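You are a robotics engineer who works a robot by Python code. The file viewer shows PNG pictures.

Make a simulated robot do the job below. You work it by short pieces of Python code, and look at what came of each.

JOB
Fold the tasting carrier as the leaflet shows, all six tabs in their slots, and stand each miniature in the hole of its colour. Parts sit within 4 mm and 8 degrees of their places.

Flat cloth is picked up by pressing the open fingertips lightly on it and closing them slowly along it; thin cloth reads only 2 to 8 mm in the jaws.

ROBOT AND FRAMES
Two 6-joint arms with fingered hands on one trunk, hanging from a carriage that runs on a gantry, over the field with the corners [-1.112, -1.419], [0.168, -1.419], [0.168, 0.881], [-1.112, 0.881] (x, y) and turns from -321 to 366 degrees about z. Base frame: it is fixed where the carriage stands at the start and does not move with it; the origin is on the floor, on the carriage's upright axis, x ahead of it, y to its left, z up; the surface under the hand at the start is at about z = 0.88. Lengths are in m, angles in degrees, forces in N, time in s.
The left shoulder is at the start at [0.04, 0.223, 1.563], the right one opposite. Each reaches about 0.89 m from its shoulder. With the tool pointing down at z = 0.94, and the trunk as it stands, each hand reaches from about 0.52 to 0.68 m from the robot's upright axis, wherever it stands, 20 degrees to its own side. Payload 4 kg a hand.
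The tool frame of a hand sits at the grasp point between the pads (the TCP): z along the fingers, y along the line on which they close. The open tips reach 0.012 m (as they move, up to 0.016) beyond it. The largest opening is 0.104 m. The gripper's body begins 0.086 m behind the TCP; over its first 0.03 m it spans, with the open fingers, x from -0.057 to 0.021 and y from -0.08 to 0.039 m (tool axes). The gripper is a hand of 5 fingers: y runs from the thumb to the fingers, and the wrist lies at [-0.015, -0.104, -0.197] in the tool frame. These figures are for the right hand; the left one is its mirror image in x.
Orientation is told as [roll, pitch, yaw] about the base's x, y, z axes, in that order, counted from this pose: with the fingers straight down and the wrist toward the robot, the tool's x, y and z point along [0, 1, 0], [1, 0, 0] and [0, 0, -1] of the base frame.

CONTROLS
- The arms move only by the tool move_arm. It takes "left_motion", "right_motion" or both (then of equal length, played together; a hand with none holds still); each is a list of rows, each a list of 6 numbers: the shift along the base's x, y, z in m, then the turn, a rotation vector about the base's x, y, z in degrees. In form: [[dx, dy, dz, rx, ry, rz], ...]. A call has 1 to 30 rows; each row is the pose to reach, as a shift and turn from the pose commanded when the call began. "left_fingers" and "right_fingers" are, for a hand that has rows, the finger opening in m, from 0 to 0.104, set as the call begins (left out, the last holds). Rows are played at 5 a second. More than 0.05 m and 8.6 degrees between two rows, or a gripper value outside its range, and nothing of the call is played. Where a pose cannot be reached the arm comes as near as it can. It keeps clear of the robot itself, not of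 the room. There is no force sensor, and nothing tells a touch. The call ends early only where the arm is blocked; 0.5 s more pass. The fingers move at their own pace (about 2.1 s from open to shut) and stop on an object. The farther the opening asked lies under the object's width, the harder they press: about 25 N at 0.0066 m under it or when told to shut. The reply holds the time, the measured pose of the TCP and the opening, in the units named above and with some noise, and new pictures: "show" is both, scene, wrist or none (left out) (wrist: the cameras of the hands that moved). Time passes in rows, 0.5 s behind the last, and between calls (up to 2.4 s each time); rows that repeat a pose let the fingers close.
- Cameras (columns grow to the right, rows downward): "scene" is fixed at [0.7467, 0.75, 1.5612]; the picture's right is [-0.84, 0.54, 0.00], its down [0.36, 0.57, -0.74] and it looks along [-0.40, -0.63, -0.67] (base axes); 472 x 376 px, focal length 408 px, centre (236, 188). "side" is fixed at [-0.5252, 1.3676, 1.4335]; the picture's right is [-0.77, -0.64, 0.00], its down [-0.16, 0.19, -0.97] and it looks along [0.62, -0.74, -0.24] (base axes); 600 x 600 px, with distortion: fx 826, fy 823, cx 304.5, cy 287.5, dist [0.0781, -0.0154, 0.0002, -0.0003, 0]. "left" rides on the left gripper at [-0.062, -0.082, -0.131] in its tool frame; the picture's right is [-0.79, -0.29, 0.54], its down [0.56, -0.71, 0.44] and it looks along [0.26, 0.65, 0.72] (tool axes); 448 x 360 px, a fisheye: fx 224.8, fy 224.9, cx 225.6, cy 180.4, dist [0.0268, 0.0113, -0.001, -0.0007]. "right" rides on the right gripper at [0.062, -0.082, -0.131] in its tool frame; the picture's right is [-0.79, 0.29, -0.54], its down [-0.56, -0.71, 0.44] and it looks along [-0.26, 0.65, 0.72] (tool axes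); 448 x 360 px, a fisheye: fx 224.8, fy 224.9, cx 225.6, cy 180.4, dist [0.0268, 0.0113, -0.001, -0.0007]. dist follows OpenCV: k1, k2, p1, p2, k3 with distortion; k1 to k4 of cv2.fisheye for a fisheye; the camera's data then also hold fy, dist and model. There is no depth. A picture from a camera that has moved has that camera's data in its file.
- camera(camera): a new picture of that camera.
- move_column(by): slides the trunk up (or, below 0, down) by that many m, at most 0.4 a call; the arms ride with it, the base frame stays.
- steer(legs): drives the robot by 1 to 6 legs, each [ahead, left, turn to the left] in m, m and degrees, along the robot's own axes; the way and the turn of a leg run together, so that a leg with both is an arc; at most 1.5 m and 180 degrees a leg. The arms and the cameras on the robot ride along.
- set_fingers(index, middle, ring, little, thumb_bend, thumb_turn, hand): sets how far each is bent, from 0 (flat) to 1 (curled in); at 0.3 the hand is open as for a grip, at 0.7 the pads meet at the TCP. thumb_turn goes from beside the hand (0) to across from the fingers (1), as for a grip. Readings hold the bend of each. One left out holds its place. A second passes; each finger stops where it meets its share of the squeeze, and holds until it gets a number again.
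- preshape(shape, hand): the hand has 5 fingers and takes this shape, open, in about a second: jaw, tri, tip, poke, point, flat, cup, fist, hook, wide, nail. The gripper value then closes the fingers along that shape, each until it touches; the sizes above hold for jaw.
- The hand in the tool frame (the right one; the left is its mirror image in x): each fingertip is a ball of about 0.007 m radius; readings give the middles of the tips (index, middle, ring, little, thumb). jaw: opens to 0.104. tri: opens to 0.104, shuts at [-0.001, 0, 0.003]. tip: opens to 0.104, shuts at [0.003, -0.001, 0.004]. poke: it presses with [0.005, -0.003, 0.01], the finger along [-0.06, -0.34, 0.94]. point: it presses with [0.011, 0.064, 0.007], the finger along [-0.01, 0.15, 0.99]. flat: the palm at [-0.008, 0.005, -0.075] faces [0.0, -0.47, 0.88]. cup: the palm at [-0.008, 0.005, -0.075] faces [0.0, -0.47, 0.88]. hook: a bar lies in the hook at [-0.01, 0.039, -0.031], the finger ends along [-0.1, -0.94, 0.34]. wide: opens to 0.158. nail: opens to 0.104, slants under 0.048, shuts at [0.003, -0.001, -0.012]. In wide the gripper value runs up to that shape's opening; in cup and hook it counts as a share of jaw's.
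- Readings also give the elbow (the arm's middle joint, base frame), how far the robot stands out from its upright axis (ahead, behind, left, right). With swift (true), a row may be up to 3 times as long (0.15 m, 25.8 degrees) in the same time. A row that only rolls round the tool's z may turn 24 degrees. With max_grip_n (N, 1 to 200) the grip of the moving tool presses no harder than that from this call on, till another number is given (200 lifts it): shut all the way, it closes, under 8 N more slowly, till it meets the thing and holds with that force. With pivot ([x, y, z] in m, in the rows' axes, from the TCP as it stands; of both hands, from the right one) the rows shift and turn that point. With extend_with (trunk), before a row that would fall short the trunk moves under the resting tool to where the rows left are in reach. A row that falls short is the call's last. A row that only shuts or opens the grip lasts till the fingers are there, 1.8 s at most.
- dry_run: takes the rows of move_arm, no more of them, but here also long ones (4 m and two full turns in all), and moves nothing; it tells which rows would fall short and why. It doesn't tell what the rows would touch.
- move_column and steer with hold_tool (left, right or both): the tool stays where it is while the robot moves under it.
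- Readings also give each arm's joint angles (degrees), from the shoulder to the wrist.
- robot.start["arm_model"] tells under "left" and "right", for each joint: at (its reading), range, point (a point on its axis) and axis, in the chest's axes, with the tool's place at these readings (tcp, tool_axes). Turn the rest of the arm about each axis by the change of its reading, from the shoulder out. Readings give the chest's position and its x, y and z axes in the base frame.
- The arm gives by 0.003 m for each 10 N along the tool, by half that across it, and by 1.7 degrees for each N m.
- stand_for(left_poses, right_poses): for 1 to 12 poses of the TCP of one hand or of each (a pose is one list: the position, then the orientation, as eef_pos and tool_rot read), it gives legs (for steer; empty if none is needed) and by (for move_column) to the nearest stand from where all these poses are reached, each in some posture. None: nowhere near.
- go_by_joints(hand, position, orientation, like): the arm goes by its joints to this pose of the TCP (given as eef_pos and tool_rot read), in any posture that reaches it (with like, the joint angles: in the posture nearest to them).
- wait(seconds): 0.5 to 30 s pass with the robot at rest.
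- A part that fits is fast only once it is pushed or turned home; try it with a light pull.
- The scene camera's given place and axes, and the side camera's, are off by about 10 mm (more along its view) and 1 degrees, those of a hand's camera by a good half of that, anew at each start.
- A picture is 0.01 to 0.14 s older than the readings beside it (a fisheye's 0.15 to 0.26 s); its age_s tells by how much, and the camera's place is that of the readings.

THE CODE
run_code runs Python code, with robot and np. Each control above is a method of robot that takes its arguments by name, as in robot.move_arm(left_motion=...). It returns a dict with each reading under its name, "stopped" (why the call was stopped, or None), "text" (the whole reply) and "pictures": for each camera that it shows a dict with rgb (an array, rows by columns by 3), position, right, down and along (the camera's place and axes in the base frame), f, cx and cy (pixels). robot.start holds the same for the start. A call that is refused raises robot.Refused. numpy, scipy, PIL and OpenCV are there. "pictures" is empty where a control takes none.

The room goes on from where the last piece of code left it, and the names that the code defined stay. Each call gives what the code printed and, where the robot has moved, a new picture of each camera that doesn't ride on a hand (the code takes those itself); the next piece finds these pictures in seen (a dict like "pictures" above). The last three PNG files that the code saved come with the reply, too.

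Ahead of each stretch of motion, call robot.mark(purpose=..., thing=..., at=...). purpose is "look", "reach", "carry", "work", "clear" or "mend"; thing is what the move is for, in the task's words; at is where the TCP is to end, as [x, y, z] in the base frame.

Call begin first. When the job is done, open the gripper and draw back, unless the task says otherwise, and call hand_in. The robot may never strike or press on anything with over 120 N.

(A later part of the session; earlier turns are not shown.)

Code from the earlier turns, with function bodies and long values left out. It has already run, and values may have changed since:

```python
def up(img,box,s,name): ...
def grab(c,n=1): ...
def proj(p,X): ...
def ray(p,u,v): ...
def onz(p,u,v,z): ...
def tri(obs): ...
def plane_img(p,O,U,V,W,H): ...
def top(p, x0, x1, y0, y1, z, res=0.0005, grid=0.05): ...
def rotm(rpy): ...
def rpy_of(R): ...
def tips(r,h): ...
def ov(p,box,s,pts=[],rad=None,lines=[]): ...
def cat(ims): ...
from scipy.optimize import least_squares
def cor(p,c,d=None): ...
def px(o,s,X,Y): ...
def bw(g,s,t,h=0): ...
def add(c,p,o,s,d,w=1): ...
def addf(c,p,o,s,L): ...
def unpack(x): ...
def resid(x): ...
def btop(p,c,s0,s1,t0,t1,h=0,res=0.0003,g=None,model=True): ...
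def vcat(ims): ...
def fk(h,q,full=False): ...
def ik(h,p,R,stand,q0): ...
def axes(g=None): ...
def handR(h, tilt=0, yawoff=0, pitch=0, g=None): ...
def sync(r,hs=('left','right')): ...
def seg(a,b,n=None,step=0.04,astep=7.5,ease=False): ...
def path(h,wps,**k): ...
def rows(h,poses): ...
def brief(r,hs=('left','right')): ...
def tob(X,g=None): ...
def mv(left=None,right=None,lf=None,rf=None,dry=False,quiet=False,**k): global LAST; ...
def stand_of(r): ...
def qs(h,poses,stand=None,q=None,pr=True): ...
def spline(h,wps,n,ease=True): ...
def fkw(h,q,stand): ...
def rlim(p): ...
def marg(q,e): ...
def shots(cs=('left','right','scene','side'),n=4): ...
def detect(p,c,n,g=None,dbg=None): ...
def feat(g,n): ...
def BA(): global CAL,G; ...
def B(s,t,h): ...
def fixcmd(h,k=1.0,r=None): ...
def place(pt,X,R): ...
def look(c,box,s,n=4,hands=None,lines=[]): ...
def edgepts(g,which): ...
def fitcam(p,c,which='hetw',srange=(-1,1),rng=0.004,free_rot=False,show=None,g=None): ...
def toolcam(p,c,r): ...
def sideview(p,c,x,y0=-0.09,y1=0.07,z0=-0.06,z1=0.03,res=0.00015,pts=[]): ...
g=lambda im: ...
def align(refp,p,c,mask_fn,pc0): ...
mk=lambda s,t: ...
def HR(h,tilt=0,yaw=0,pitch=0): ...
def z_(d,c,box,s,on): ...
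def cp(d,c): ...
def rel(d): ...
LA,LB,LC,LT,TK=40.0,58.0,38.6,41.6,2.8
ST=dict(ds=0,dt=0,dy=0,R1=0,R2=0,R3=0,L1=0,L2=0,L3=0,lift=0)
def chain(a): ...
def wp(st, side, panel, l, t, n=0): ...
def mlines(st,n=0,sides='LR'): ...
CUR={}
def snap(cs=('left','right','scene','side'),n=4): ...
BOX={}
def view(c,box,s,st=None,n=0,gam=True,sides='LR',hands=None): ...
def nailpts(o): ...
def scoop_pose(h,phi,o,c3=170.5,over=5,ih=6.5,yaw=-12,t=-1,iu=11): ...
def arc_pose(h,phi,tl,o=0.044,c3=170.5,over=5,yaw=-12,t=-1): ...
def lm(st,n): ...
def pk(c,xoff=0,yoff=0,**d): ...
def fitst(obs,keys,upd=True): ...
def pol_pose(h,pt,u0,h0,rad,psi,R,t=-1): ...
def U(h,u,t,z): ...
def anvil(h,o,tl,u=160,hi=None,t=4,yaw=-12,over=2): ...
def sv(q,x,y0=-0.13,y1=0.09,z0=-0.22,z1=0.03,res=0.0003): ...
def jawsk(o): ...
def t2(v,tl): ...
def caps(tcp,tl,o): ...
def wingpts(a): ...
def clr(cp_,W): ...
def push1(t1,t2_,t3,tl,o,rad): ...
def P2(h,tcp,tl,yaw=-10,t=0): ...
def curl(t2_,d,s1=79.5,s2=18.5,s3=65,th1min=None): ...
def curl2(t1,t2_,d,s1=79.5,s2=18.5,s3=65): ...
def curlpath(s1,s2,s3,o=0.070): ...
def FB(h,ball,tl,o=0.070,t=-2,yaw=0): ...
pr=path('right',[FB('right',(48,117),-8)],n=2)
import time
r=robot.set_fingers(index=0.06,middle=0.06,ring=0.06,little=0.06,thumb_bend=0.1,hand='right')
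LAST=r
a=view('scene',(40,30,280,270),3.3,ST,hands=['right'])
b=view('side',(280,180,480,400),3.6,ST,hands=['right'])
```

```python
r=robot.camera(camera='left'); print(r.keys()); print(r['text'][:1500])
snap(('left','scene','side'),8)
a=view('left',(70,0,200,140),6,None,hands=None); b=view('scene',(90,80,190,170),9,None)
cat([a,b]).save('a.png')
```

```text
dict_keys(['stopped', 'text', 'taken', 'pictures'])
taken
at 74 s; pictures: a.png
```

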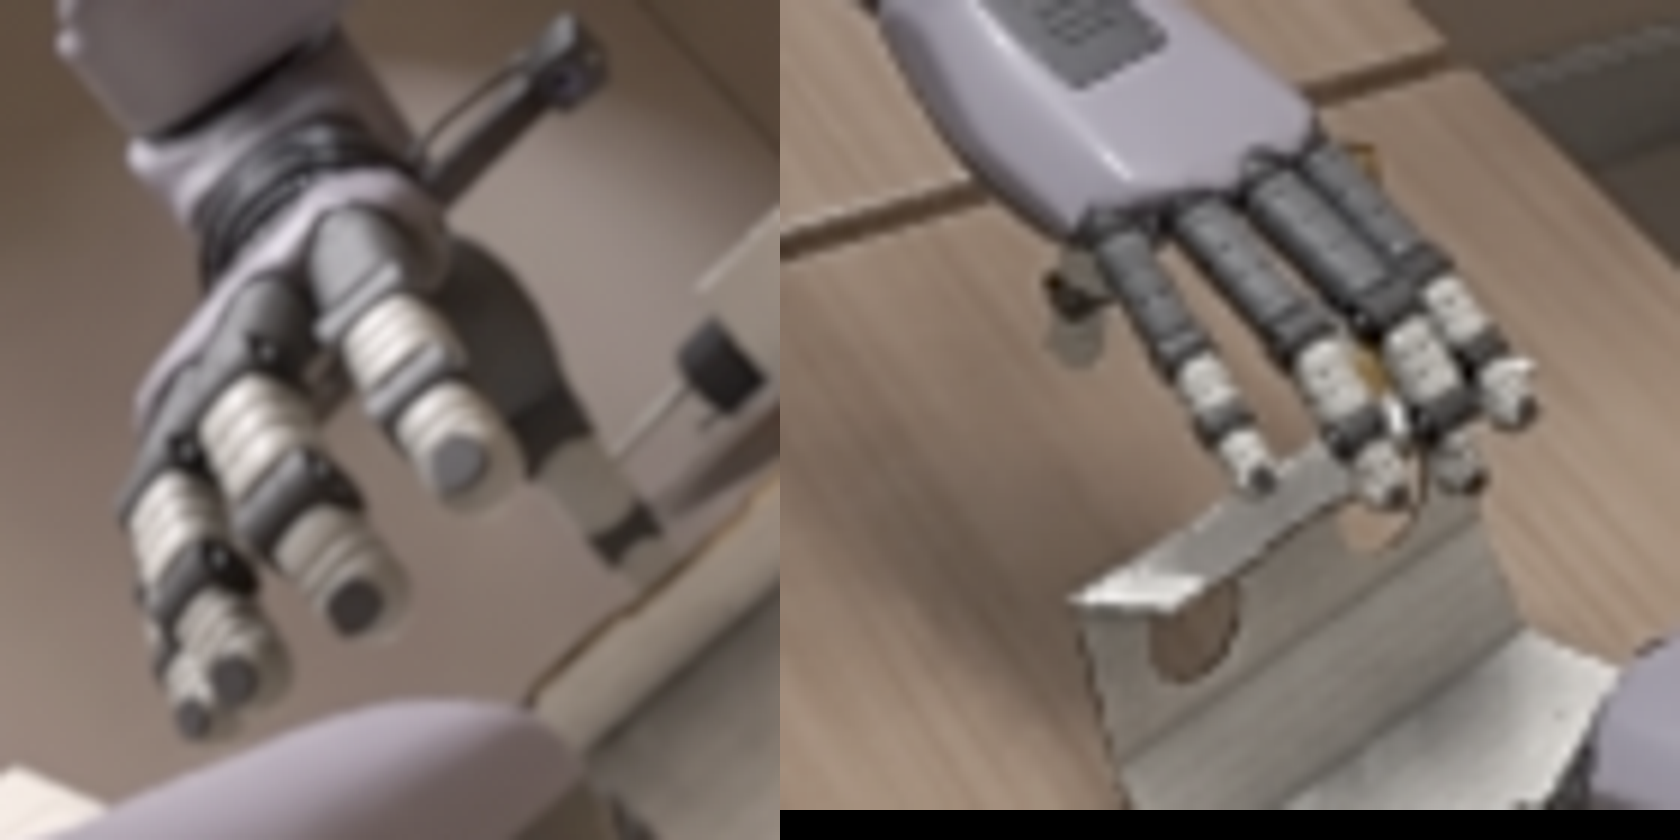

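```python
pl,ps=cor(CUR['left'],'left'),cor(CUR['scene'],'scene')
pT=np.array(LAST['right_eef_pos']); RT=rotm(LAST['right_tool_rot'])
for nm,l,s in [('m nail',(355,605),(1465,483)),('m dip',(300,495),(1445,405)),('m pip',(255,365),(1385,295)),('m mcp',(270,290),(1270,175)),
               ('i nail',(460,462),(1522,410)),('i dip',(415,385),(1480,345)),('i pip',(360,290),(1425,265)),('i mcp',(340,220),(1320,145)),
               ('r nail',(232,678),(1390,492)),('r dip',(200,575),(1355,430)),('r pip',(170,470),(1298,335))]:
    ul=px((70,0),6,*l); us=px((90,80),9,s[0]-780,s[1])
    f=lambda X:np.r_[proj(pl,X)-ul,proj(ps,X)-us]
    q=least_squares(f,pT); print(nm,np.round(RT.T@(q.x-pT)*1000,1),np.round(q.fun,1))
```

```text
m nail [-8.6 86.5 -1.4] [-0.  -0.1 -0.   0.1]
m dip [ -6.2  82.5 -21.7] [-0.  -0.2 -0.2  0.5]
m pip [ -4.   68.1 -50.8] [-0.  -0.  -0.   0.1]
m mcp [ -3.7  35.2 -79.1] [ 0.   0.1  0.1 -0.2]
i nail [15.8 84.1 -6.6] [ 0.  -0.5 -0.6  1.4]
i dip [ 15.5  74.2 -24.7] [ 0.  -0.5 -0.6  1.2]
i pip [ 15.6  63.1 -49. ] [ 0.  -0.  -0.   0.1]
i mcp [ 14.7  34.8 -79. ] [-0.   0.1  0.1 -0.1]
r nail [-32.2  83.8  -9.2] [-0.  -0.3 -0.2  0.7]
r dip [-29.9  76.2 -28.1] [ 0.   0.2  0.2 -0.6]
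r pip [-29.   63.  -52.5] [ 0.   0.3  0.3 -0.7]
at 74 s; pictures: none, as the robot has not moved
```

```python
r=robot.preshape(shape='flat',hand='right'); LAST=r
brief(r,['right']); print(r['right_fingertips'])
snap(n=6)
a=view('left',(50,0,220,150),5,None,hands=['right']); b=view('scene',(90,70,200,180),7,None,hands=['right'])
cat([a,b]).save('a.png')
a=view('right',(0,0,448,360),2,ST,hands=['right']); b=view('side',(280,180,480,400),3.3,ST,hands=['right'])
cat([a,b]).save('b.png')
```

```text
t 74.7 stopped None chest [-0.0451, -0.214, 1.4525]
right stz [-80.7   0.9 115.2] err [-0.1 -0.1 -1.2] [ 0.1  0.  -0.1] open 0.0962 flat [0.0, 0.01, 0.02, 0.01, 0.33, 0.04] q [28.7, -7.2, 0.0, 76.6, 39.3, -99.8, -77.9]
   tips [[10.7, -13.9, 153.0], [20.8, 10.5, 148.9], [11.2, 36.2, 151.3], [-12.1, 60.6, 159.0], [-35.3, -48.3, 167.8]]
[[0.0149, 0.0958, -0.0245], [-0.0095, 0.1052, -0.019], [-0.0352, 0.0961, -0.0228], [-0.0597, 0.0741, -0.0337], [0.0492, 0.0523, -0.0457]]
at 75 s; pictures: scene, side, a.png, b.png
```

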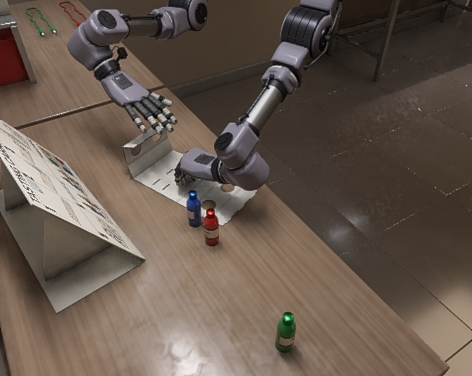

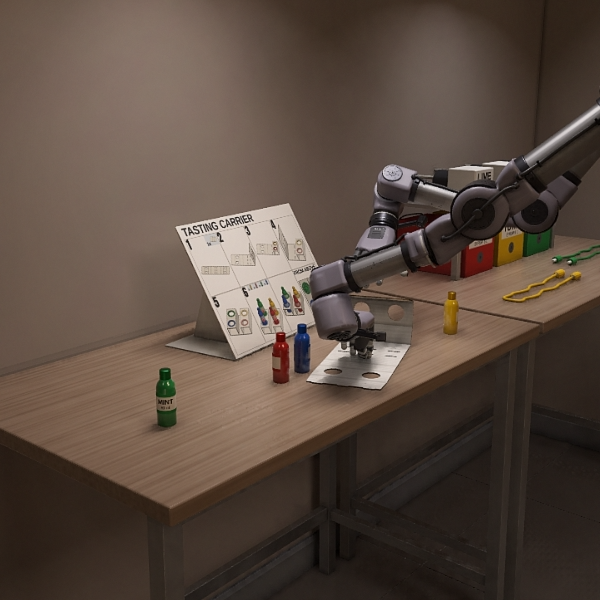

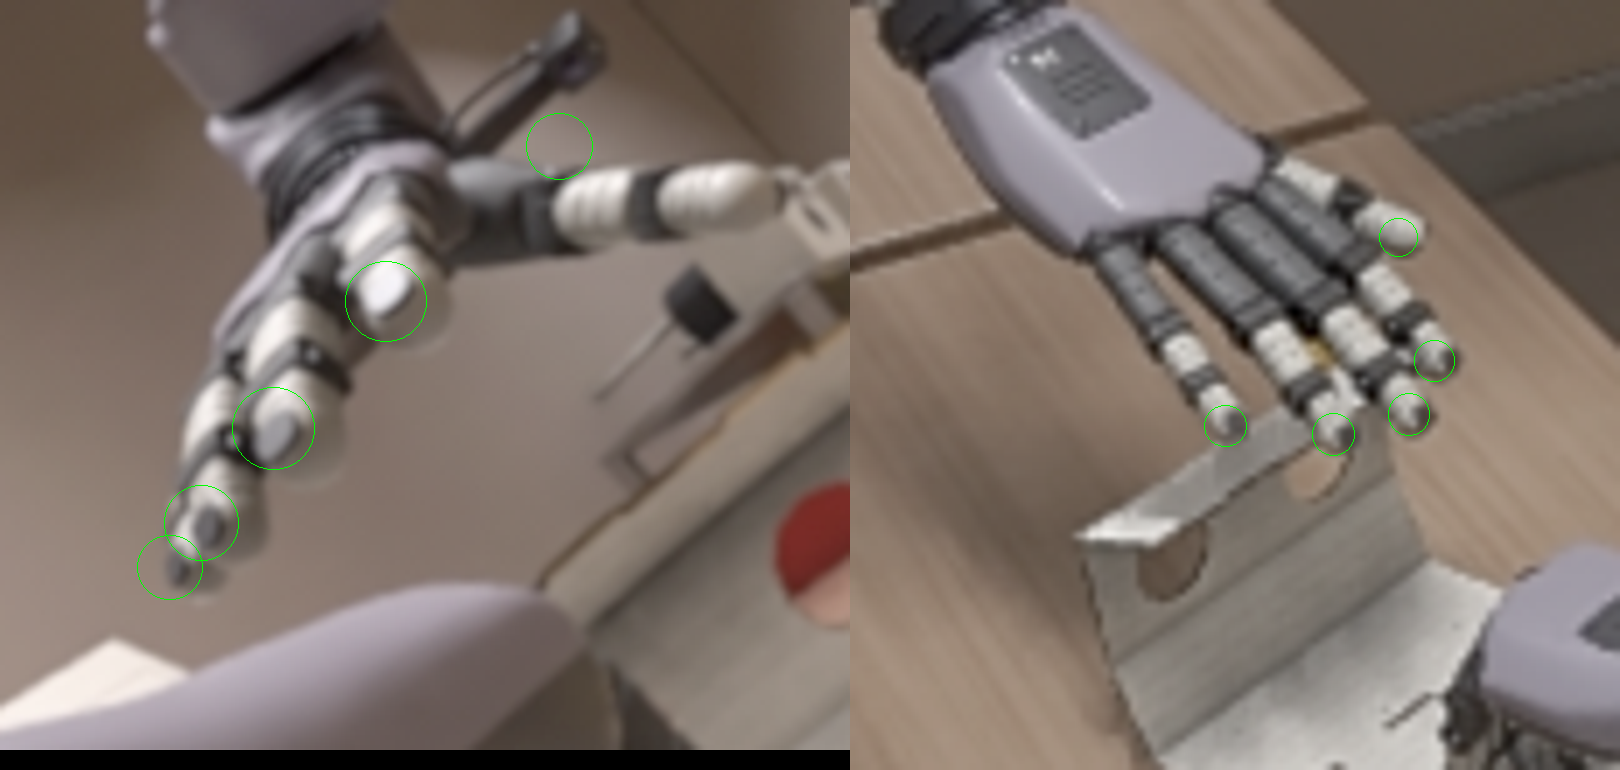

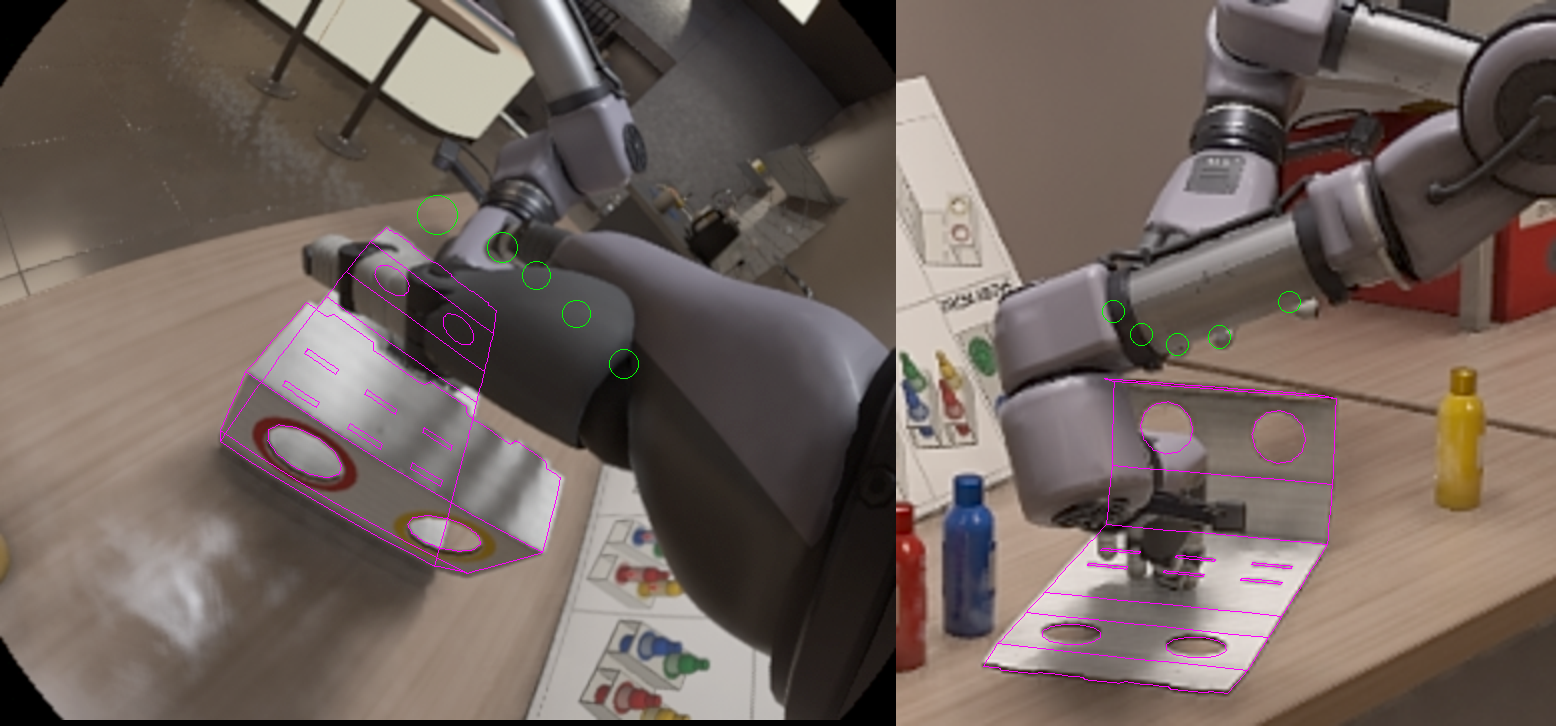

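```python
pl,ps=cor(CUR['left'],'left'),cor(CUR['scene'],'scene')
pT=np.array(LAST['right_eef_pos']); RT=rotm(LAST['right_tool_rot'])
for nm,l,s in [('m nail',(275,435),(1415,415)),('m dip',(300,362),(1385,372)),('m pip',(305,268),(1320,300)),
               ('r nail',(208,525),(1338,440)),('r dip',(222,445),(1305,392)),('r pip',(228,362),(1255,312))]:
    ul=px((50,0),5,*l); us=px((90,70),7,s[0]-850,s[1])
    f=lambda X:np.r_[proj(pl,X)-ul,proj(ps,X)-us]
    q=least_squares(f,pT); print(nm,np.round(RT.T@(q.x-pT)*1000,1),np.round(q.fun,1))
try:
    import numba; print('numba')
except Exception as e: print(e)
import shutil; print(shutil.which('gcc'))
```

```text
m nail [ -9.3 106.6 -17.4] [-0.  -0.2 -0.2  0.6]
m dip [ -4.   92.7 -30.3] [ 0.   0.1  0.2 -0.4]
m pip [ -0.6  70.4 -55.5] [ 0.   1.1  1.3 -2.2]
r nail [-34.   96.9 -21.1] [ 0.   0.1  0.1 -0.3]
r dip [-29.6  83.4 -36.3] [ 0.   0.6  0.5 -1.3]
r pip [-26.9  64.3 -58.9] [ 0.   0.4  0.4 -0.8]
No module named 'numba'
None
at 75 s; pictures: none, as the robot has not moved
```

```python
import math
FL=[([(105.2,-19),(91,-30.5),(67,-51),(30,-76)],[7,8.5,10,11]),([(96.1,-22.8),(82,-34.5),(61,-53),(28,-76)],[7,8.5,10,11]),([(74.1,-33.7),(61,-44),(45,-57)],[7,7.5,9])]
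def flatf(tcp,tl,FL=FL): return [([tuple(tcp+t2(v,tl)) for v in J],R_) for J,R_ in FL]
def simw(pathf,N,th0,rho0,k=(1,1,1),yl=(30,25,30),mu=0.57,hard=(0.2,0.2,0.2),sub=25,slot=False,fric=2.0,mub=0.4):
    th=[float(x) for x in th0]; rho=[float(x) for x in rho0]; yl=list(yl); mem={}; out=[]; kc=3.0; Ls=(LA,LB,LT); prev=None
    for it in range(N*sub+1):
        u=it/(N*sub); F=pathf(u)
        P=[(74.,-1.4)]; ph=0; E=[]
        for i in range(3):
            ph+=th[i]; e=(math.cos(math.radians(ph)),math.sin(math.radians(ph))); E.append(e); P.append((P[-1][0]+Ls[i]*e[0],P[-1][1]+Ls[i]*e[1]))
        cs=[]
        for fi,(J,Rr) in enumerate(F):
            for j in range(len(J)):
                for w in range(3):
                    l=(J[j][0]-P[w][0])*E[w][0]+(J[j][1]-P[w][1])*E[w][1]
                    if 0<l<Ls[w]:
                        c=(P[w][0]+l*E[w][0],P[w][1]+l*E[w][1]); d=(c[0]-J[j][0],c[1]-J[j][1]); D=math.hypot(*d); pen=Rr[j]+1.4-D
                        if pen>0: cs.append(((fi,'b',j,w),w,c,(d[0]/D,d[1]/D),pen,fi,j,l))
            for v in(1,2,3):
                best=None
                for j in range(len(J)-1):
                    a,b=J[j],J[j+1]; L2=(b[0]-a[0])**2+(b[1]-a[1])**2
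                    s=min(1,max(0,((P[v][0]-a[0])*(b[0]-a[0])+(P[v][1]-a[1])*(b[1]-a[1]))/L2))
                    q=(a[0]+s*(b[0]-a[0]),a[1]+s*(b[1]-a[1])); d=(P[v][0]-q[0],P[v][1]-q[1]); D=math.hypot(*d); pen=Rr[j]+s*(Rr[j+1]-Rr[j])+1.4-D
                    if pen>0 and(best is None or pen>best[4]): best=((fi,'v',v),v-1,P[v],(d[0]/D,d[1]/D),pen,fi,j,j+s)
                if best: cs.append(best)
        if P[3][1]<0 and not(slot and abs(P[3][0]-16.3)<1.2): cs.append((('base',),2,P[3],(0,1),-P[3][1],None,0,0))
        M=[0,0,0]; nm={}; Kd=np.zeros((3,3)); info=[]
        for key,w,c,n,pen,fi,j,l in cs:
            c=(c[0]-1.4*n[0],c[1]-1.4*n[1]); t=(-n[1],n[0]); Jc=[(-(c[1]-P[i][1])*math.pi/180,(c[0]-P[i][0])*math.pi/180) if i<=w else(0,0) for i in range(3)]
            ft=mem.get(key,0.)
            if prev:
                vw=[sum(Jc[i][a]*dth[i] for i in range(3)) for a in(0,1)]
                if fi is None: vf=(0,0)
                else:
                    J=F[fi][0]; Jp=prev[fi][0]; da=math.atan2(J[1][1]-J[0][1],J[1][0]-J[0][0])-math.atan2(Jp[1][1]-Jp[0][1],Jp[1][0]-Jp[0][0])
                    vf=(J[j][0]-Jp[j][0]-da*(c[1]-J[j][1]),J[j][1]-Jp[j][1]+da*(c[0]-J[j][0]))
                ft-=kc*((vw[0]-vf[0])*t[0]+(vw[1]-vf[1])*t[1])
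            fn=kc*pen; m_=mu if fi is not None else mub; ft=max(-m_*fn,min(m_*fn,ft)); nm[key]=ft
            f=(fn*n[0]+ft*t[0],fn*n[1]+ft*t[1]); Jm=np.array(Jc); Kd+=kc*Jm@Jm.T*180/math.pi
            for i in range(3): M[i]+=(Jc[i][0]*f[0]+Jc[i][1]*f[1])*180/math.pi
            info.append((key,round(l,1),round(fn,2),round(ft/fn,2)))
        mem=nm; prev=F
        res=np.array([M[i]-k[i]*(th[i]-rho[i]) for i in range(3)])
        dth=np.linalg.solve(Kd+np.diag(k)+12*np.eye(3),res); dth=np.clip(dth,-0.5,0.5)
        for i in range(3):
            th[i]+=dth[i]; ex=th[i]-rho[i]-yl[i]
            if ex>0: rho[i]+=ex*(1-hard[i]); yl[i]+=ex*hard[i]
        if it%sub==0: out.append((np.round(th,0).tolist(),np.round(P[2],1).tolist(),np.round(P[3],1).tolist(),info))
    return out
def ballpath(WP):
    WP=np.array(WP,float); xs=np.linspace(0,1,len(WP))
    def f(u):
        b=[np.interp(u,xs,WP[:,i]) for i in range(3)]
        return flatf(np.array(b[:2])-t2(FL[0][0][0],b[2]),b[2])
    return f
def design(d=18,tl=0):
    WP=[]
    for a in [(71,16,76),(78,20,82),(85,25,88),(89,31,90),(90,38,90)]:
        P_,ph=chain(a); f=np.radians(ph[2]); e=np.array([np.cos(f),np.sin(f)]); n=np.array([-e[1],e[0]]); dd=d+np.interp(ph[2],[163,218],[6.5,0])
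        WP.append(list(P_[2]+dd*e-8.6*n)+[tl])
    off=np.array(WP[-1][:2])-P_[2]+np.array([1,-1.5])
    for a in [(89,48),(88,58),(86,68),(84,78),(81,88),(79,96),(78,101)]:
        WP.append(list(chain(list(a)+[76])[0][2]+off)+[tl])
    return WP
WP=design(); print(np.round(WP,1))
t0=time.time()
for k,yl in [((1,1,1),(34,24,31)),((1,1.7,1),(34,24,31)),((1,2.5,1),(34,24,31)),((1,1,0.6),(34,35,31))]:
    print(k,yl)
    for o in simw(ballpath(WP),len(WP)-1,(71,16,76),(71,16,76),k,yl,sub=150): print('  ',o)
print(time.time()-t0)
```

```text
[[ 69.1 109.7   0. ]
 [ 51.8 103.8   0. ]
 [ 35.6  94.8   0. ]
 [ 25.   86.8   0. ]
 [ 18.8  80.    0. ]
 [ 13.8  72.3   0. ]
 [  8.8  65.2   0. ]
 [  6.2  58.1   0. ]
 [  4.5  50.5   0. ]
 [  4.8  43.4   0. ]
 [  5.4  37.1   0. ]
 [  5.8  32.9   0. ]]
(1, 1, 1) (34, 24, 31)
   ([71.0, 16.0, 76.0], [90.1, 94.3], [50.3, 106.5], [])
   ([74.0, 22.0, 82.0], [79.2, 94.7], [37.6, 95.9], [((0, 'b', 0, 2), np.float64(27.7), 0.37, -0.57)])
   ([78.0, 29.0, 86.0], [65.8, 93.3], [25.3, 84.0], [((0, 'b', 0, 2), np.float64(29.1), 0.47, -0.57)])
   ([81.0, 34.0, 88.0], [55.6, 90.7], [17.3, 74.5], [((0, 'b', 0, 2), np.float64(29.7), 0.23, -0.57), ((1, 'b', 0, 2), np.float64(19.8), 0.41, -0.57)])
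   ([81.0, 43.0, 88.0], [48.5, 86.6], [12.8, 65.2], [((1, 'b', 0, 2), np.float64(19.1), 0.61, -0.57), ((2, 'v', 2), 0, 0.45, np.float64(0.21))])
   ([76.0, 58.0, 78.0], [43.7, 79.1], [8.3, 57.3], [((1, 'b', 0, 2), np.float64(19.3), 0.13, -0.57), ((2, 'v', 2), 0, 1.19, np.float64(0.28))])
   ([74.0, 69.0, 76.0], [38.9, 71.9], [6.5, 45.8], [((2, 'v', 2), 0, 1.1, np.float64(0.44))])
   ([71.0, 80.0, 76.0], [36.4, 64.8], [7.8, 34.5], [((2, 'v', 2), 0, 1.05, 0.57)])
   ([71.0, 87.0, 76.0], [32.8, 57.6], [8.7, 23.7], [((1, 'v', 2), 1, 0.37, 0.57), ((2, 'v', 2), 0, 0.87, 0.57)])
   ([68.0, 97.0, 76.0], [32.9, 50.4], [12.9, 13.9], [((1, 'v', 2), np.float64(0.9), np.float64(0.45), np.float64(0.57)), ((2, 'b', 0, 1), np.float64(57.0), 0.59, 0.57), ((2, 'v', 2), 0, 0.4, 0.57)])
   ([65.0, 106.0, 76.0], [33.3, 44.1], [17.1, 5.8], [((1, 'v', 2), np.float64(0.9), np.float64(0.46), np.float64(0.57)), ((2, 'b', 0, 1), np.float64(56.1), 0.8, 0.57), ((2, 'v', 2), 0, 0.14, 0.57)])
   ([64.0, 111.0, 76.0], [33.6, 39.7], [20.0, 0.4], [((1, 'v', 2), np.float64(0.9), np.float64(0.49), np.float64(0.57)), ((2, 'b', 0, 1), np.float64(55.3), 0.73, 0.57)])
(1, 1.7, 1) (34, 24, 31)
   ([71.0, 16.0, 76.0], [90.1, 94.3], [50.3, 106.5], [])
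   ([75.0, 21.0, 83.0], [78.8, 95.0], [37.2, 95.8], [((0, 'b', 0, 2), np.float64(27.2), 0.41, -0.57)])
   ([81.0, 25.0, 89.0], [64.3, 93.8], [24.1, 83.3], [((0, 'b', 0, 2), np.float64(27.5), 0.55, -0.57)])
   ([84.0, 30.0, 91.0], [53.7, 91.1], [16.3, 73.0], [((1, 'b', 0, 2), np.float64(17.9), 0.9, np.float64(-0.49))])
   ([84.0, 39.0, 92.0], [46.5, 86.9], [12.4, 63.1], [((1, 'b', 0, 2), np.float64(17.0), 0.9, -0.57), ((1, 'v', 2), np.float64(0.9), np.float64(0.79), np.float64(-0.5))])
   ([78.0, 56.0, 82.0], [41.7, 79.5], [8.0, 55.1], [((1, 'b', 0, 2), np.float64(17.2), 0.36, -0.57), ((1, 'v', 2), np.float64(0.9), np.float64(1.05), np.float64(-0.47)), ((2, 'v', 2), 0, 0.6, np.float64(0.49))])
   ([77.0, 66.0, 76.0], [36.8, 72.4], [4.5, 46.2], [((1, 'v', 2), np.float64(0.9), np.float64(0.97), np.float64(-0.26)), ((2, 'v', 2), 0, 0.92, 0.57)])
   ([74.0, 77.0, 76.0], [34.2, 65.4], [5.8, 35.0], [((1, 'v', 2), 1, 0.93, np.float64(0.19)), ((2, 'v', 2), 0, 1.01, 0.57)])
   ([71.0, 87.0, 76.0], [32.7, 57.7], [8.6, 23.9], [((1, 'v', 2), 1, 0.78, np.float64(0.52)), ((2, 'v', 2), 0, 1.18, 0.57)])
   ([68.0, 97.0, 76.0], [32.8, 50.5], [12.8, 14.0], [((1, 'v', 2), np.float64(0.9), np.float64(0.78), np.float64(0.57)), ((2, 'b', 0, 1), np.float64(56.9), 0.8, 0.57), ((2, 'v', 2), 0, 0.58, 0.57)])
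   ([66.0, 105.0, 76.0], [33.3, 44.2], [17.0, 5.9], [((1, 'v', 2), np.float64(0.9), np.float64(0.79), np.float64(0.57)), ((2, 'b', 0, 1), np.float64(56.0), 1.01, 0.57), ((2, 'v', 2), 0, 0.3, 0.57)])
   ([64.0, 111.0, 76.0], [33.6, 39.9], [19.9, 0.6], [((1, 'v', 2), np.float64(0.9), np.float64(0.74), np.float64(0.57)), ((2, 'b', 0, 1), np.float64(55.4), 1.22, 0.57), ((2, 'v', 2), 0, 0.0, 0.57)])
(1, 2.5, 1) (34, 24, 31)
   ([71.0, 16.0, 76.0], [90.1, 94.3], [50.3, 106.5], [])
   ([76.0, 20.0, 84.0], [78.5, 95.1], [36.9, 95.7], [((0, 'b', 0, 2), np.float64(26.8), 0.43, -0.57)])
   ([83.0, 23.0, 90.0], [63.3, 94.1], [23.3, 82.9], [((0, 'b', 0, 2), np.float64(26.5), 0.62, -0.57)])
   ([87.0, 28.0, 94.0], [52.2, 91.3], [15.6, 71.5], [((1, 'b', 0, 2), np.float64(16.3), 1.14, np.float64(-0.47))])
   ([85.0, 39.0, 92.0], [45.4, 86.5], [11.8, 62.1], [((1, 'b', 0, 2), np.float64(15.7), 0.99, -0.57), ((1, 'v', 2), np.float64(0.8), np.float64(1.75), np.float64(-0.43))])
   ([80.0, 55.0, 83.0], [40.5, 79.2], [7.5, 54.0], [((1, 'b', 0, 2), np.float64(15.9), 0.44, -0.57), ((1, 'v', 2), np.float64(0.8), np.float64(2.35), np.float64(-0.39))])
   ([78.0, 65.0, 76.0], [35.6, 72.3], [3.4, 45.9], [((1, 'v', 2), np.float64(0.9), np.float64(2.68), np.float64(-0.3))])
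   ([76.0, 76.0, 76.0], [33.1, 65.2], [4.8, 34.7], [((1, 'v', 2), np.float64(0.9), np.float64(2.67), np.float64(-0.21))])
   ([73.0, 86.0, 76.0], [31.5, 57.7], [7.6, 23.6], [((1, 'v', 2), np.float64(0.9), np.float64(2.68), np.float64(-0.12))])
   ([69.0, 96.0, 76.0], [31.9, 50.6], [12.0, 14.0], [((1, 'v', 2), np.float64(0.9), np.float64(2.58), np.float64(0.0)), ((2, 'b', 0, 1), np.float64(55.9), 0.31, np.float64(0.35))])
   ([67.0, 105.0, 76.0], [32.5, 44.2], [16.4, 5.8], [((1, 'v', 2), np.float64(0.9), np.float64(2.18), np.float64(0.2)), ((2, 'b', 0, 1), np.float64(55.2), 0.78, np.float64(0.29))])
   ([65.0, 110.0, 76.0], [33.0, 39.9], [19.5, 0.6], [((1, 'v', 2), np.float64(0.9), np.float64(1.84), np.float64(0.41)), ((2, 'b', 0, 1), np.float64(54.8), 1.12, np.float64(0.25))])
(1, 1, 0.6) (34, 35, 31)
   ([71.0, 16.0, 76.0], [90.1, 94.3], [50.3, 106.5], [])
   ([73.0, 21.0, 84.0], [80.9, 94.8], [39.3, 95.8], [((0, 'b', 0, 2), np.float64(29.3), 0.31, -0.57)])
   ([77.0, 26.0, 90.0], [70.4, 94.2], [29.8, 85.0], [((0, 'b', 0, 2), np.float64(33.8), 0.36, -0.57)])
   ([80.0, 29.0, 93.0], [62.4, 92.9], [23.8, 77.4], [((0, 'b', 0, 2), np.float64(36.9), 0.35, -0.57)])
   ([77.0, 41.0, 90.0], [56.4, 89.0], [19.3, 70.1], [((1, 'b', 0, 2), np.float64(27.7), 0.19, -0.57), ((2, 'b', 0, 2), np.float64(3.1), 1.12, np.float64(-0.49))])
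   ([70.0, 58.0, 83.0], [51.5, 81.7], [16.0, 60.0], [((2, 'b', 0, 2), np.float64(2.8), 1.19, -0.57), ((2, 'v', 2), np.float64(0.1), np.float64(0.52), np.float64(-0.2))])
   ([67.0, 70.0, 80.0], [46.7, 74.8], [13.5, 49.7], [((2, 'b', 0, 2), np.float64(2.3), 0.76, -0.57), ((2, 'v', 2), np.float64(0.1), np.float64(0.83), np.float64(-0.36))])
   ([64.0, 81.0, 78.0], [44.1, 67.9], [13.5, 39.8], [((2, 'b', 0, 2), np.float64(1.7), 0.48, -0.57), ((2, 'v', 2), np.float64(0.1), np.float64(1.16), np.float64(-0.26))])
   ([60.0, 92.0, 76.0], [42.6, 60.5], [15.0, 29.3], [((2, 'b', 0, 2), np.float64(1.0), 0.26, -0.57), ((2, 'v', 2), np.float64(0.2), np.float64(1.45), np.float64(-0.19))])
   ([56.0, 102.0, 76.0], [42.9, 53.4], [18.4, 19.8], [((2, 'b', 0, 2), np.float64(0.4), 0.19, np.float64(-0.39)), ((2, 'v', 2), np.float64(0.2), np.float64(1.65), np.float64(-0.08))])
   ([52.0, 111.0, 76.0], [43.4, 47.3], [21.8, 11.7], [((2, 'v', 2), np.float64(0.2), np.float64(1.8), np.float64(0.05))])
   ([49.0, 117.0, 76.0], [43.9, 43.1], [24.3, 6.4], [((2, 'v', 2), np.float64(0.2), np.float64(1.82), np.float64(0.13))])
2.9520018100738525
at 75 s; pictures: none, as the robot has not moved
```

```python
def design(d=14,tl=0,r1=79,s=(71,16,76)):
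    WP=[]; ds=[]
    S=[s,(s[0]+4,s[1]+4,s[2]+3),(r1-1,s[1]+9,s[2]+7),(r1,33,s[2]+10),(r1,42,s[2]+13),(r1,50,s[2]+14)]
    for a in S:
        P_,ph=chain(a); f=np.radians(ph[2]); e=np.array([np.cos(f),np.sin(f)]); n=np.array([-e[1],e[0]]); dd=d+np.interp(ph[2],[163,218],[6.5,0])
        WP.append(list(P_[2]+dd*e-8.6*n)+[tl])
    off=np.array(WP[-1][:2])-P_[2]+np.array([-1.5,1.5])
    for a in [(r1,59),(r1-1,69),(r1-2,79),(r1-4,89),(r1-6,98)]:
        WP.append(list(chain(list(a)+[76])[0][2]+off)+[tl])
    return WP
def shw(o): print('  ',o[0],o[1],o[2],[(''.join(map(str,i[0])),float(i[1]),float(i[2]),float(i[3])) for i in o[3]])
WP=design(d=16); print(np.round(WP,1))
for k,yl,mu in [((1,1,1),(34,24,31),0.57),((1,1.7,1),(34,24,31),0.57),((1,2.5,1),(34,24,31),0.45),((1,1,0.6),(34,35,31),0.57),((0.6,1,1),(34,35,31),0.45)]:
    print(k,yl,mu)
    for o in simw(ballpath(WP),len(WP)-1,(71,16,76),(71,16,76),k,yl,mu,sub=150)[1:]: shw(o)
```

```text
[[ 71.1 109.1   0. ]
 [ 59.1 105.8   0. ]
 [ 48.7 100.7   0. ]
 [ 39.8  94.1   0. ]
 [ 32.8  86.6   0. ]
 [ 27.3  79.6   0. ]
 [ 19.2  74.8   0. ]
 [ 14.3  67.4   0. ]
 [ 10.7  59.3   0. ]
 [  9.3  51.3   0. ]
 [  9.1  44.    0. ]]
(1, 1, 1) (34, 24, 31) 0.57
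   [73.0, 20.0, 80.0] [82.4, 94.7] [41.1, 99.5] [('0b02', 24.4, 0.28, -0.57)]
   [76.0, 25.0, 83.0] [72.4, 94.3] [30.9, 91.0] [('0b02', 23.1, 0.41, -0.52)]
   [78.0, 31.0, 87.0] [62.9, 92.5] [23.0, 80.6] [('0b02', 21.7, 0.6, -0.43)]
   [76.0, 43.0, 88.0] [55.1, 88.1] [18.0, 69.3] [('1b02', 10.8, 1.11, -0.36)]
   [73.0, 55.0, 85.0] [49.2, 82.2] [14.7, 59.0] [('1b02', 10.0, 0.88, -0.57), ('1v2', 0.5, 0.27, -0.4)]
   [76.0, 58.0, 81.0] [43.5, 79.2] [9.6, 55.2] [('1b02', 12.8, 0.38, -0.57), ('1v2', 0.7, 0.52, -0.57)]
   [74.0, 69.0, 76.0] [38.8, 72.2] [6.3, 46.2] [('1v2', 0.7, 1.09, -0.43)]
   [72.0, 80.0, 76.0] [35.2, 64.2] [7.2, 33.4] [('1v2', 0.7, 1.13, -0.3)]
   [69.0, 90.0, 76.0] [33.9, 56.3] [10.4, 22.0] [('1v2', 0.7, 1.2, -0.16)]
   [66.0, 100.0, 76.0] [33.8, 49.1] [14.4, 12.3] [('1v2', 0.7, 1.25, -0.04)]
(1, 1.7, 1) (34, 24, 31) 0.57
   [74.0, 19.0, 81.0] [82.1, 94.9] [40.7, 99.4] [('0b02', 24.0, 0.3, -0.57)]
   [78.0, 23.0, 85.0] [72.0, 94.7] [30.6, 90.7] [('0b02', 22.6, 0.49, -0.45)]
   [81.0, 27.0, 91.0] [62.4, 93.2] [23.0, 79.9] [('0b02', 21.1, 0.77, -0.4)]
   [79.0, 39.0, 94.0] [54.5, 89.0] [19.2, 67.1] [('1b02', 10.0, 1.78, -0.47), ('1v2', 0.5, 0.08, -0.57)]
   [74.0, 55.0, 87.0] [49.1, 82.4] [15.1, 58.6] [('1b02', 9.9, 1.0, -0.57), ('1v2', 0.5, 0.92, -0.39)]
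   [77.0, 59.0, 81.0] [41.2, 77.9] [7.9, 53.0] [('1b02', 9.9, 0.41, -0.57), ('1v2', 0.5, 1.25, -0.53)]
   [76.0, 69.0, 76.0] [36.4, 70.8] [4.9, 43.6] [('1v2', 0.5, 1.81, -0.33)]
   [74.0, 80.0, 76.0] [32.8, 62.8] [6.0, 31.0] [('1v2', 0.5, 1.83, -0.23)]
   [72.0, 90.0, 76.0] [31.5, 54.9] [9.2, 19.8] [('1v2', 0.5, 1.87, -0.11)]
   [69.0, 99.0, 76.0] [31.4, 47.7] [13.4, 10.2] [('1v2', 0.6, 1.9, -0.01)]
(1, 2.5, 1) (34, 24, 31) 0.45
   [74.0, 18.0, 82.0] [82.8, 95.0] [41.4, 99.3] [('0b02', 24.7, 0.34, -0.45)]
   [78.0, 21.0, 87.0] [72.7, 95.0] [31.3, 90.6] [('0b02', 23.3, 0.55, -0.41)]
   [82.0, 25.0, 93.0] [63.0, 93.8] [23.8, 79.8] [('0b02', 21.7, 0.86, -0.38)]
   [80.0, 36.0, 97.0] [55.8, 90.1] [21.0, 67.3] [('1b02', 11.5, 1.81, -0.45), ('1v2', 0.6, 0.7, -0.45)]
   [74.0, 49.0, 93.0] [53.6, 85.9] [19.9, 61.5] [('1b02', 15.5, 1.1, -0.45), ('1v2', 0.8, 1.72, -0.45)]
   [76.0, 54.0, 87.0] [46.9, 82.1] [13.4, 57.4] [('1b02', 17.0, 0.57, -0.45), ('1v2', 0.9, 1.65, -0.39), ('2v2', 0.0, 0.7, 0.09)]
   [73.0, 66.0, 78.0] [42.1, 74.8] [8.9, 49.9] [('1b02', 17.1, 0.14, -0.45), ('1v2', 0.9, 1.74, -0.26), ('2v2', 0.0, 1.17, 0.45)]
   [70.0, 78.0, 76.0] [38.5, 66.7] [8.7, 37.7] [('1v2', 0.9, 1.73, 0.01), ('2v2', 0.0, 1.33, 0.45)]
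   [66.0, 90.0, 76.0] [37.2, 58.8] [11.5, 26.0] [('1v2', 0.9, 1.76, 0.26), ('2v2', 0.0, 1.45, 0.4)]
   [63.0, 100.0, 76.0] [36.8, 51.3] [15.3, 15.7] [('1v2', 0.9, 1.53, 0.45), ('2b01', 57.0, 0.96, 0.45), ('2v2', 0.0, 0.78, 0.45)]
(1, 1, 0.6) (34, 35, 31) 0.57
   [73.0, 20.0, 82.0] [83.5, 94.8] [42.2, 99.3] [('0b02', 25.5, 0.24, -0.57)]
   [76.0, 23.0, 86.0] [74.8, 94.6] [33.4, 91.1] [('0b02', 25.5, 0.32, -0.57)]
   [78.0, 28.0, 90.0] [65.5, 93.4] [25.7, 81.2] [('0b02', 24.3, 0.44, -0.57)]
   [78.0, 37.0, 95.0] [57.6, 90.2] [21.7, 69.2] [('1b02', 13.5, 0.91, -0.49)]
   [74.0, 51.0, 91.0] [52.7, 84.9] [18.8, 60.8] [('1b02', 14.2, 0.63, -0.57), ('1v2', 0.7, 0.89, -0.57)]
   [75.0, 54.0, 86.0] [47.0, 81.9] [13.3, 57.5] [('1b02', 17.1, 0.3, -0.57), ('1v2', 0.9, 0.93, -0.57), ('2v2', 0.0, 0.34, -0.38)]
   [72.0, 67.0, 77.0] [42.3, 74.6] [8.7, 50.1] [('1b02', 17.3, 0.06, -0.57), ('1v2', 0.9, 0.92, -0.39), ('2v2', 0.0, 0.77, 0.34)]
   [69.0, 79.0, 76.0] [38.8, 66.5] [9.0, 37.4] [('1v2', 1.0, 0.71, 0.05), ('2v2', 0.0, 0.89, 0.57)]
   [66.0, 91.0, 76.0] [37.5, 58.5] [11.9, 25.7] [('1v2', 1.0, 0.59, 0.53), ('2v2', 0.0, 1.04, 0.57)]
   [62.0, 101.0, 76.0] [37.1, 51.1] [15.6, 15.5] [('1v2', 0.9, 0.63, 0.57), ('2b01', 57.3, 0.63, 0.57), ('2v2', 0.0, 0.54, 0.57)]
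(0.6, 1, 1) (34, 35, 31) 0.45
   [73.0, 20.0, 81.0] [83.2, 94.7] [41.8, 99.4] [('0b02', 25.1, 0.29, -0.45)]
   [76.0, 25.0, 84.0] [73.1, 94.4] [31.7, 91.1] [('0b02', 23.8, 0.44, -0.43)]
   [78.0, 30.0, 88.0] [63.6, 92.8] [23.8, 80.8] [('0b02', 22.4, 0.63, -0.36)]
   [77.0, 42.0, 89.0] [55.8, 88.6] [18.9, 69.4] [('1b02', 11.5, 1.21, -0.34)]
   [73.0, 54.0, 87.0] [50.5, 83.3] [16.2, 59.7] [('1b02', 11.6, 0.97, -0.45), ('1v2', 0.6, 0.56, -0.45)]
   [75.0, 55.0, 85.0] [46.1, 81.2] [12.2, 57.0] [('1b02', 16.0, 0.5, -0.45), ('1v2', 0.8, 0.81, -0.45)]
   [72.0, 67.0, 77.0] [42.1, 74.6] [8.6, 49.9] [('1b02', 17.0, 0.09, -0.45), ('1v2', 0.9, 1.2, -0.43), ('2v2', 0.0, 0.46, 0.19)]
   [70.0, 79.0, 76.0] [38.6, 66.4] [8.9, 37.3] [('1v2', 0.9, 0.99, -0.17), ('2v2', 0.0, 0.65, 0.45)]
   [66.0, 90.0, 76.0] [37.3, 58.5] [11.8, 25.7] [('1v2', 0.9, 0.89, 0.15), ('2v2', 0.0, 0.82, 0.45)]
   [62.0, 100.0, 76.0] [37.0, 51.1] [15.5, 15.5] [('1v2', 0.9, 0.75, 0.45), ('2b01', 57.2, 0.6, 0.45), ('2v2', 0.0, 0.49, 0.45)]
at 75 s; pictures: none, as the robot has not moved
```

```python
def FF(h,ball,tl=0,t=-12,yaw=0): return P2(h,np.array(ball,float)-t2(FL[0][0][0],tl),tl,yaw,t)
WP=[[71,109.3,0],[59,105.8,0],[48,100.7,0],[38,94.5,0],[29.5,87.5,0],[22,80.5,0],[14,74,0],[8,66.5,0],[4,58.5,0],[2.5,50.5,0],[2.5,43.5,0]]
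for k,yl,mu in [((1,1,1),(34,24,31),0.57),((1,1.7,1),(34,24,31),0.57),((1,2.5,1),(34,24,31),0.45)]:
    print(k,yl,mu)
    for o in simw(ballpath(WP),len(WP)-1,(71,16,76),(71,16,76),k,yl,mu,sub=150)[3:]: shw(o)
pa=spline('right',[FF('right',(38,137),-4,-7),FF('right',(68,123),-1),FF('right',(72,112),0)],6)
pb=[FF('right',w[:2]) for w in WP[:6]]
mv(right=pa+pb+[FF('right',w[:2]) for w in WP[6:]],dry=True)
for p,R in pa: print(np.round(tob(p+R@np.array([-0.0095,0.1052,-0.019]))*1000,1))
```

```text
(1, 1, 1) (34, 24, 31) 0.57
   [80.0, 30.0, 86.0] [61.4, 92.5] [21.3, 81.3] [('0b02', 22.0, 0.5, -0.55)]
   [80.0, 38.0, 86.0] [52.8, 89.0] [15.1, 71.5] [('1b02', 11.9, 0.9, -0.42)]
   [81.0, 48.0, 86.0] [44.8, 83.7] [10.2, 60.5] [('1b02', 11.0, 0.85, -0.57), ('1v2', 0.6, 0.07, -0.57)]
   [81.0, 53.0, 81.0] [40.4, 79.9] [6.4, 55.8] [('1b02', 15.3, 0.34, -0.57), ('1v2', 0.8, 0.53, -0.57)]
   [79.0, 63.0, 76.0] [35.9, 73.6] [3.1, 48.0] [('1v2', 0.9, 0.86, -0.46), ('2v2', 0.0, 0.33, 0.02)]
   [77.0, 74.0, 76.0] [32.0, 65.6] [3.7, 35.1] [('1v2', 0.9, 0.63, -0.23), ('2v2', 0.0, 0.57, 0.41)]
   [74.0, 85.0, 76.0] [30.6, 57.6] [6.9, 23.3] [('1v2', 0.9, 0.43, 0.57), ('2b01', 57.9, 0.54, 0.19), ('2v2', 0.0, 0.54, 0.57)]
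   [71.0, 95.0, 76.0] [30.6, 50.5] [11.0, 13.8] [('1v2', 0.9, 0.37, 0.57), ('2b01', 56.9, 0.6, 0.57), ('2v2', 0.0, 0.38, 0.57)]
(1, 1.7, 1) (34, 24, 31) 0.57
   [82.0, 27.0, 89.0] [60.9, 93.1] [21.2, 80.6] [('0b02', 21.4, 0.66, -0.48)]
   [83.0, 35.0, 91.0] [51.6, 89.4] [15.2, 69.3] [('1b02', 10.5, 1.42, -0.39)]
   [81.0, 48.0, 86.0] [44.0, 83.5] [9.9, 59.6] [('1b02', 10.1, 0.94, -0.57), ('1v2', 0.5, 0.83, -0.5)]
   [83.0, 55.0, 79.0] [36.2, 77.3] [3.0, 52.2] [('1b02', 10.1, 0.3, -0.57), ('1v2', 0.5, 1.36, -0.54)]
   [83.0, 64.0, 76.0] [30.2, 70.0] [-0.2, 41.6] [('1v2', 0.5, 1.68, -0.34)]
   [82.0, 73.0, 76.0] [26.4, 62.1] [0.6, 29.4] [('1v2', 0.5, 1.69, -0.23)]
   [80.0, 84.0, 76.0] [25.0, 54.1] [4.1, 18.2] [('1v2', 0.6, 1.72, -0.12)]
   [78.0, 93.0, 76.0] [25.1, 47.2] [8.5, 9.0] [('1v2', 0.6, 1.74, -0.02)]
(1, 2.5, 1) (34, 24, 31) 0.45
   [83.0, 24.0, 91.0] [61.5, 93.7] [22.0, 80.6] [('0b02', 22.1, 0.74, -0.45)]
   [85.0, 31.0, 96.0] [52.8, 90.7] [17.2, 69.1] [('1b02', 11.8, 1.69, -0.41)]
   [82.0, 41.0, 93.0] [48.5, 86.9] [14.8, 62.6] [('1b02', 15.6, 1.06, -0.45), ('1v2', 0.8, 1.71, -0.45)]
   [81.0, 51.0, 85.0] [41.7, 81.3] [8.2, 56.5] [('1b02', 17.0, 0.48, -0.45), ('1v2', 0.9, 1.77, -0.39), ('2v2', 0.0, 0.7, 0.18)]
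   [80.0, 62.0, 76.0] [35.8, 73.9] [2.7, 48.6] [('1v2', 0.9, 1.82, -0.19), ('2v2', 0.0, 1.06, 0.45)]
   [78.0, 73.0, 76.0] [31.8, 65.9] [3.4, 35.5] [('1v2', 0.9, 1.71, 0.04), ('2v2', 0.0, 1.22, 0.45)]
   [75.0, 85.0, 76.0] [30.3, 57.8] [6.6, 23.6] [('1v2', 0.9, 1.5, 0.45), ('2b01', 57.6, 0.91, 0.27), ('2v2', 0.0, 0.88, 0.45)]
   [72.0, 94.0, 76.0] [30.2, 50.7] [10.7, 14.0] [('1v2', 0.9, 1.45, 0.45), ('2b01', 56.6, 1.0, 0.45), ('2v2', 0.0, 0.62, 0.45)]
every row is in reach
right fingertips at the last pose, as now bent (base frame): [[0.426, -0.024, 0.93], [0.446, -0.006, 0.925], [0.472, -0.005, 0.929], [0.503, -0.017, 0.94], [0.411, -0.078, 0.952]]
[  9.5   9.8 146.4]
[ -5.7   8.5 142.1]
[-23.8   6.3 137.9]
[-43.1   3.  133.8]
[-57.1   0.7 125.2]
[-62.6   0.5 112. ]
at 75 s; pictures: scene, side
```

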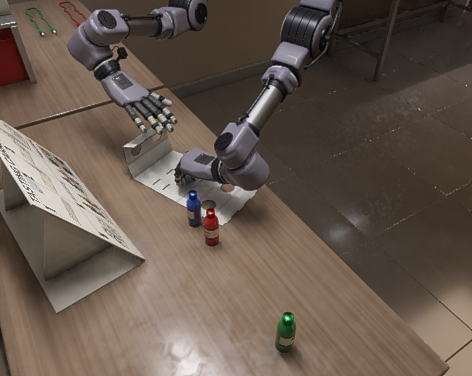

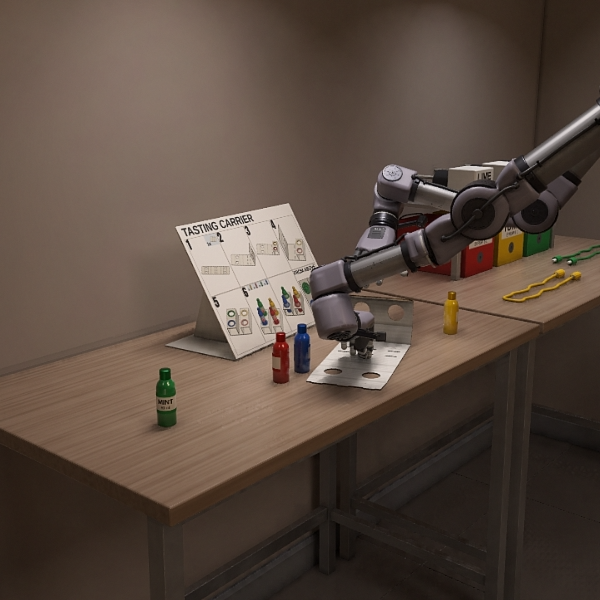

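```python
WP=np.array([[73,109,0],[61,105.8,0],[50,101,0],[39.5,95,0],[30.5,88,0],[23,81,0]],float)
def resamp(WP,n,first=False):
    WP=np.array(WP,float); d=np.r_[0,np.cumsum(np.maximum(np.linalg.norm(np.diff(WP[:,:2],axis=0),axis=1),np.abs(np.diff(WP[:,2]))*1.0)+1e-6)]
    us=np.linspace(0,d[-1],n+1)[0 if first else 1:]
    return np.stack([np.interp(us,d,WP[:,i]) for i in range(WP.shape[1])],1)
pa=spline('right',[FF('right',(38,137),-4,-7),FF('right',(70,123),-1),FF('right',(74,111),0)],6)
robot.mark(purpose='reach',thing='right wing of the carrier, upper corner',at=[float(v) for v in pa[-1][0]])
mv(right=pa,quiet=True)
pb=[FF('right',w[:2],w[2]) for w in resamp(WP,8,True)]
robot.mark(purpose='work',thing='roll the right wing down toward its slots',at=[float(v) for v in pb[-1][0]])
r=mv(right=pb)
ST.update(R1=81,R2=48,R3=86)
snap()
def look(sides='R',hands=['right'],bl=(100,20,340,260),br=(40,60,320,330),bs=(105,100,215,210),bd=(330,270,440,380)):
    a=view('left',bl,900/(bl[2]-bl[0]),ST,hands=hands,sides=sides); b=view('right',br,900/(br[2]-br[0]),ST,hands=hands,sides=sides)
    cat([a,b]).save('a.png')
    a=view('scene',bs,800/(bs[2]-bs[0]),ST,sides=sides); b=view('side',bd,800/(bd[2]-bd[0]),ST,sides=sides)
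    cat([a,b]).save('b.png')
look()
```

```text
t 78.6 stopped None chest [-0.0451, -0.2139, 1.4526]
  ! right joints allow a turn about the tool's z of: [40.0, -50.0]
right stz [-117.2   -8.9   61.8] err [ 1.6  0.1 -0.2] [ 0.9 -0.1  0.2] open 0.0 flat [0.0, 0.0, 0.0, 0.01, 0.32, 0.0] q [26.9, -5.9, 0.0, 71.8, 32.7, -95.7, -83.6]
   tips [[-20.7, -24.9, 88.3], [-10.5, 1.3, 84.0], [-18.8, 25.4, 87.2], [-44.4, 49.7, 97.2], [-61.1, -49.6, 108.8]]
at 79 s; pictures: scene, side, a.png, b.png
```

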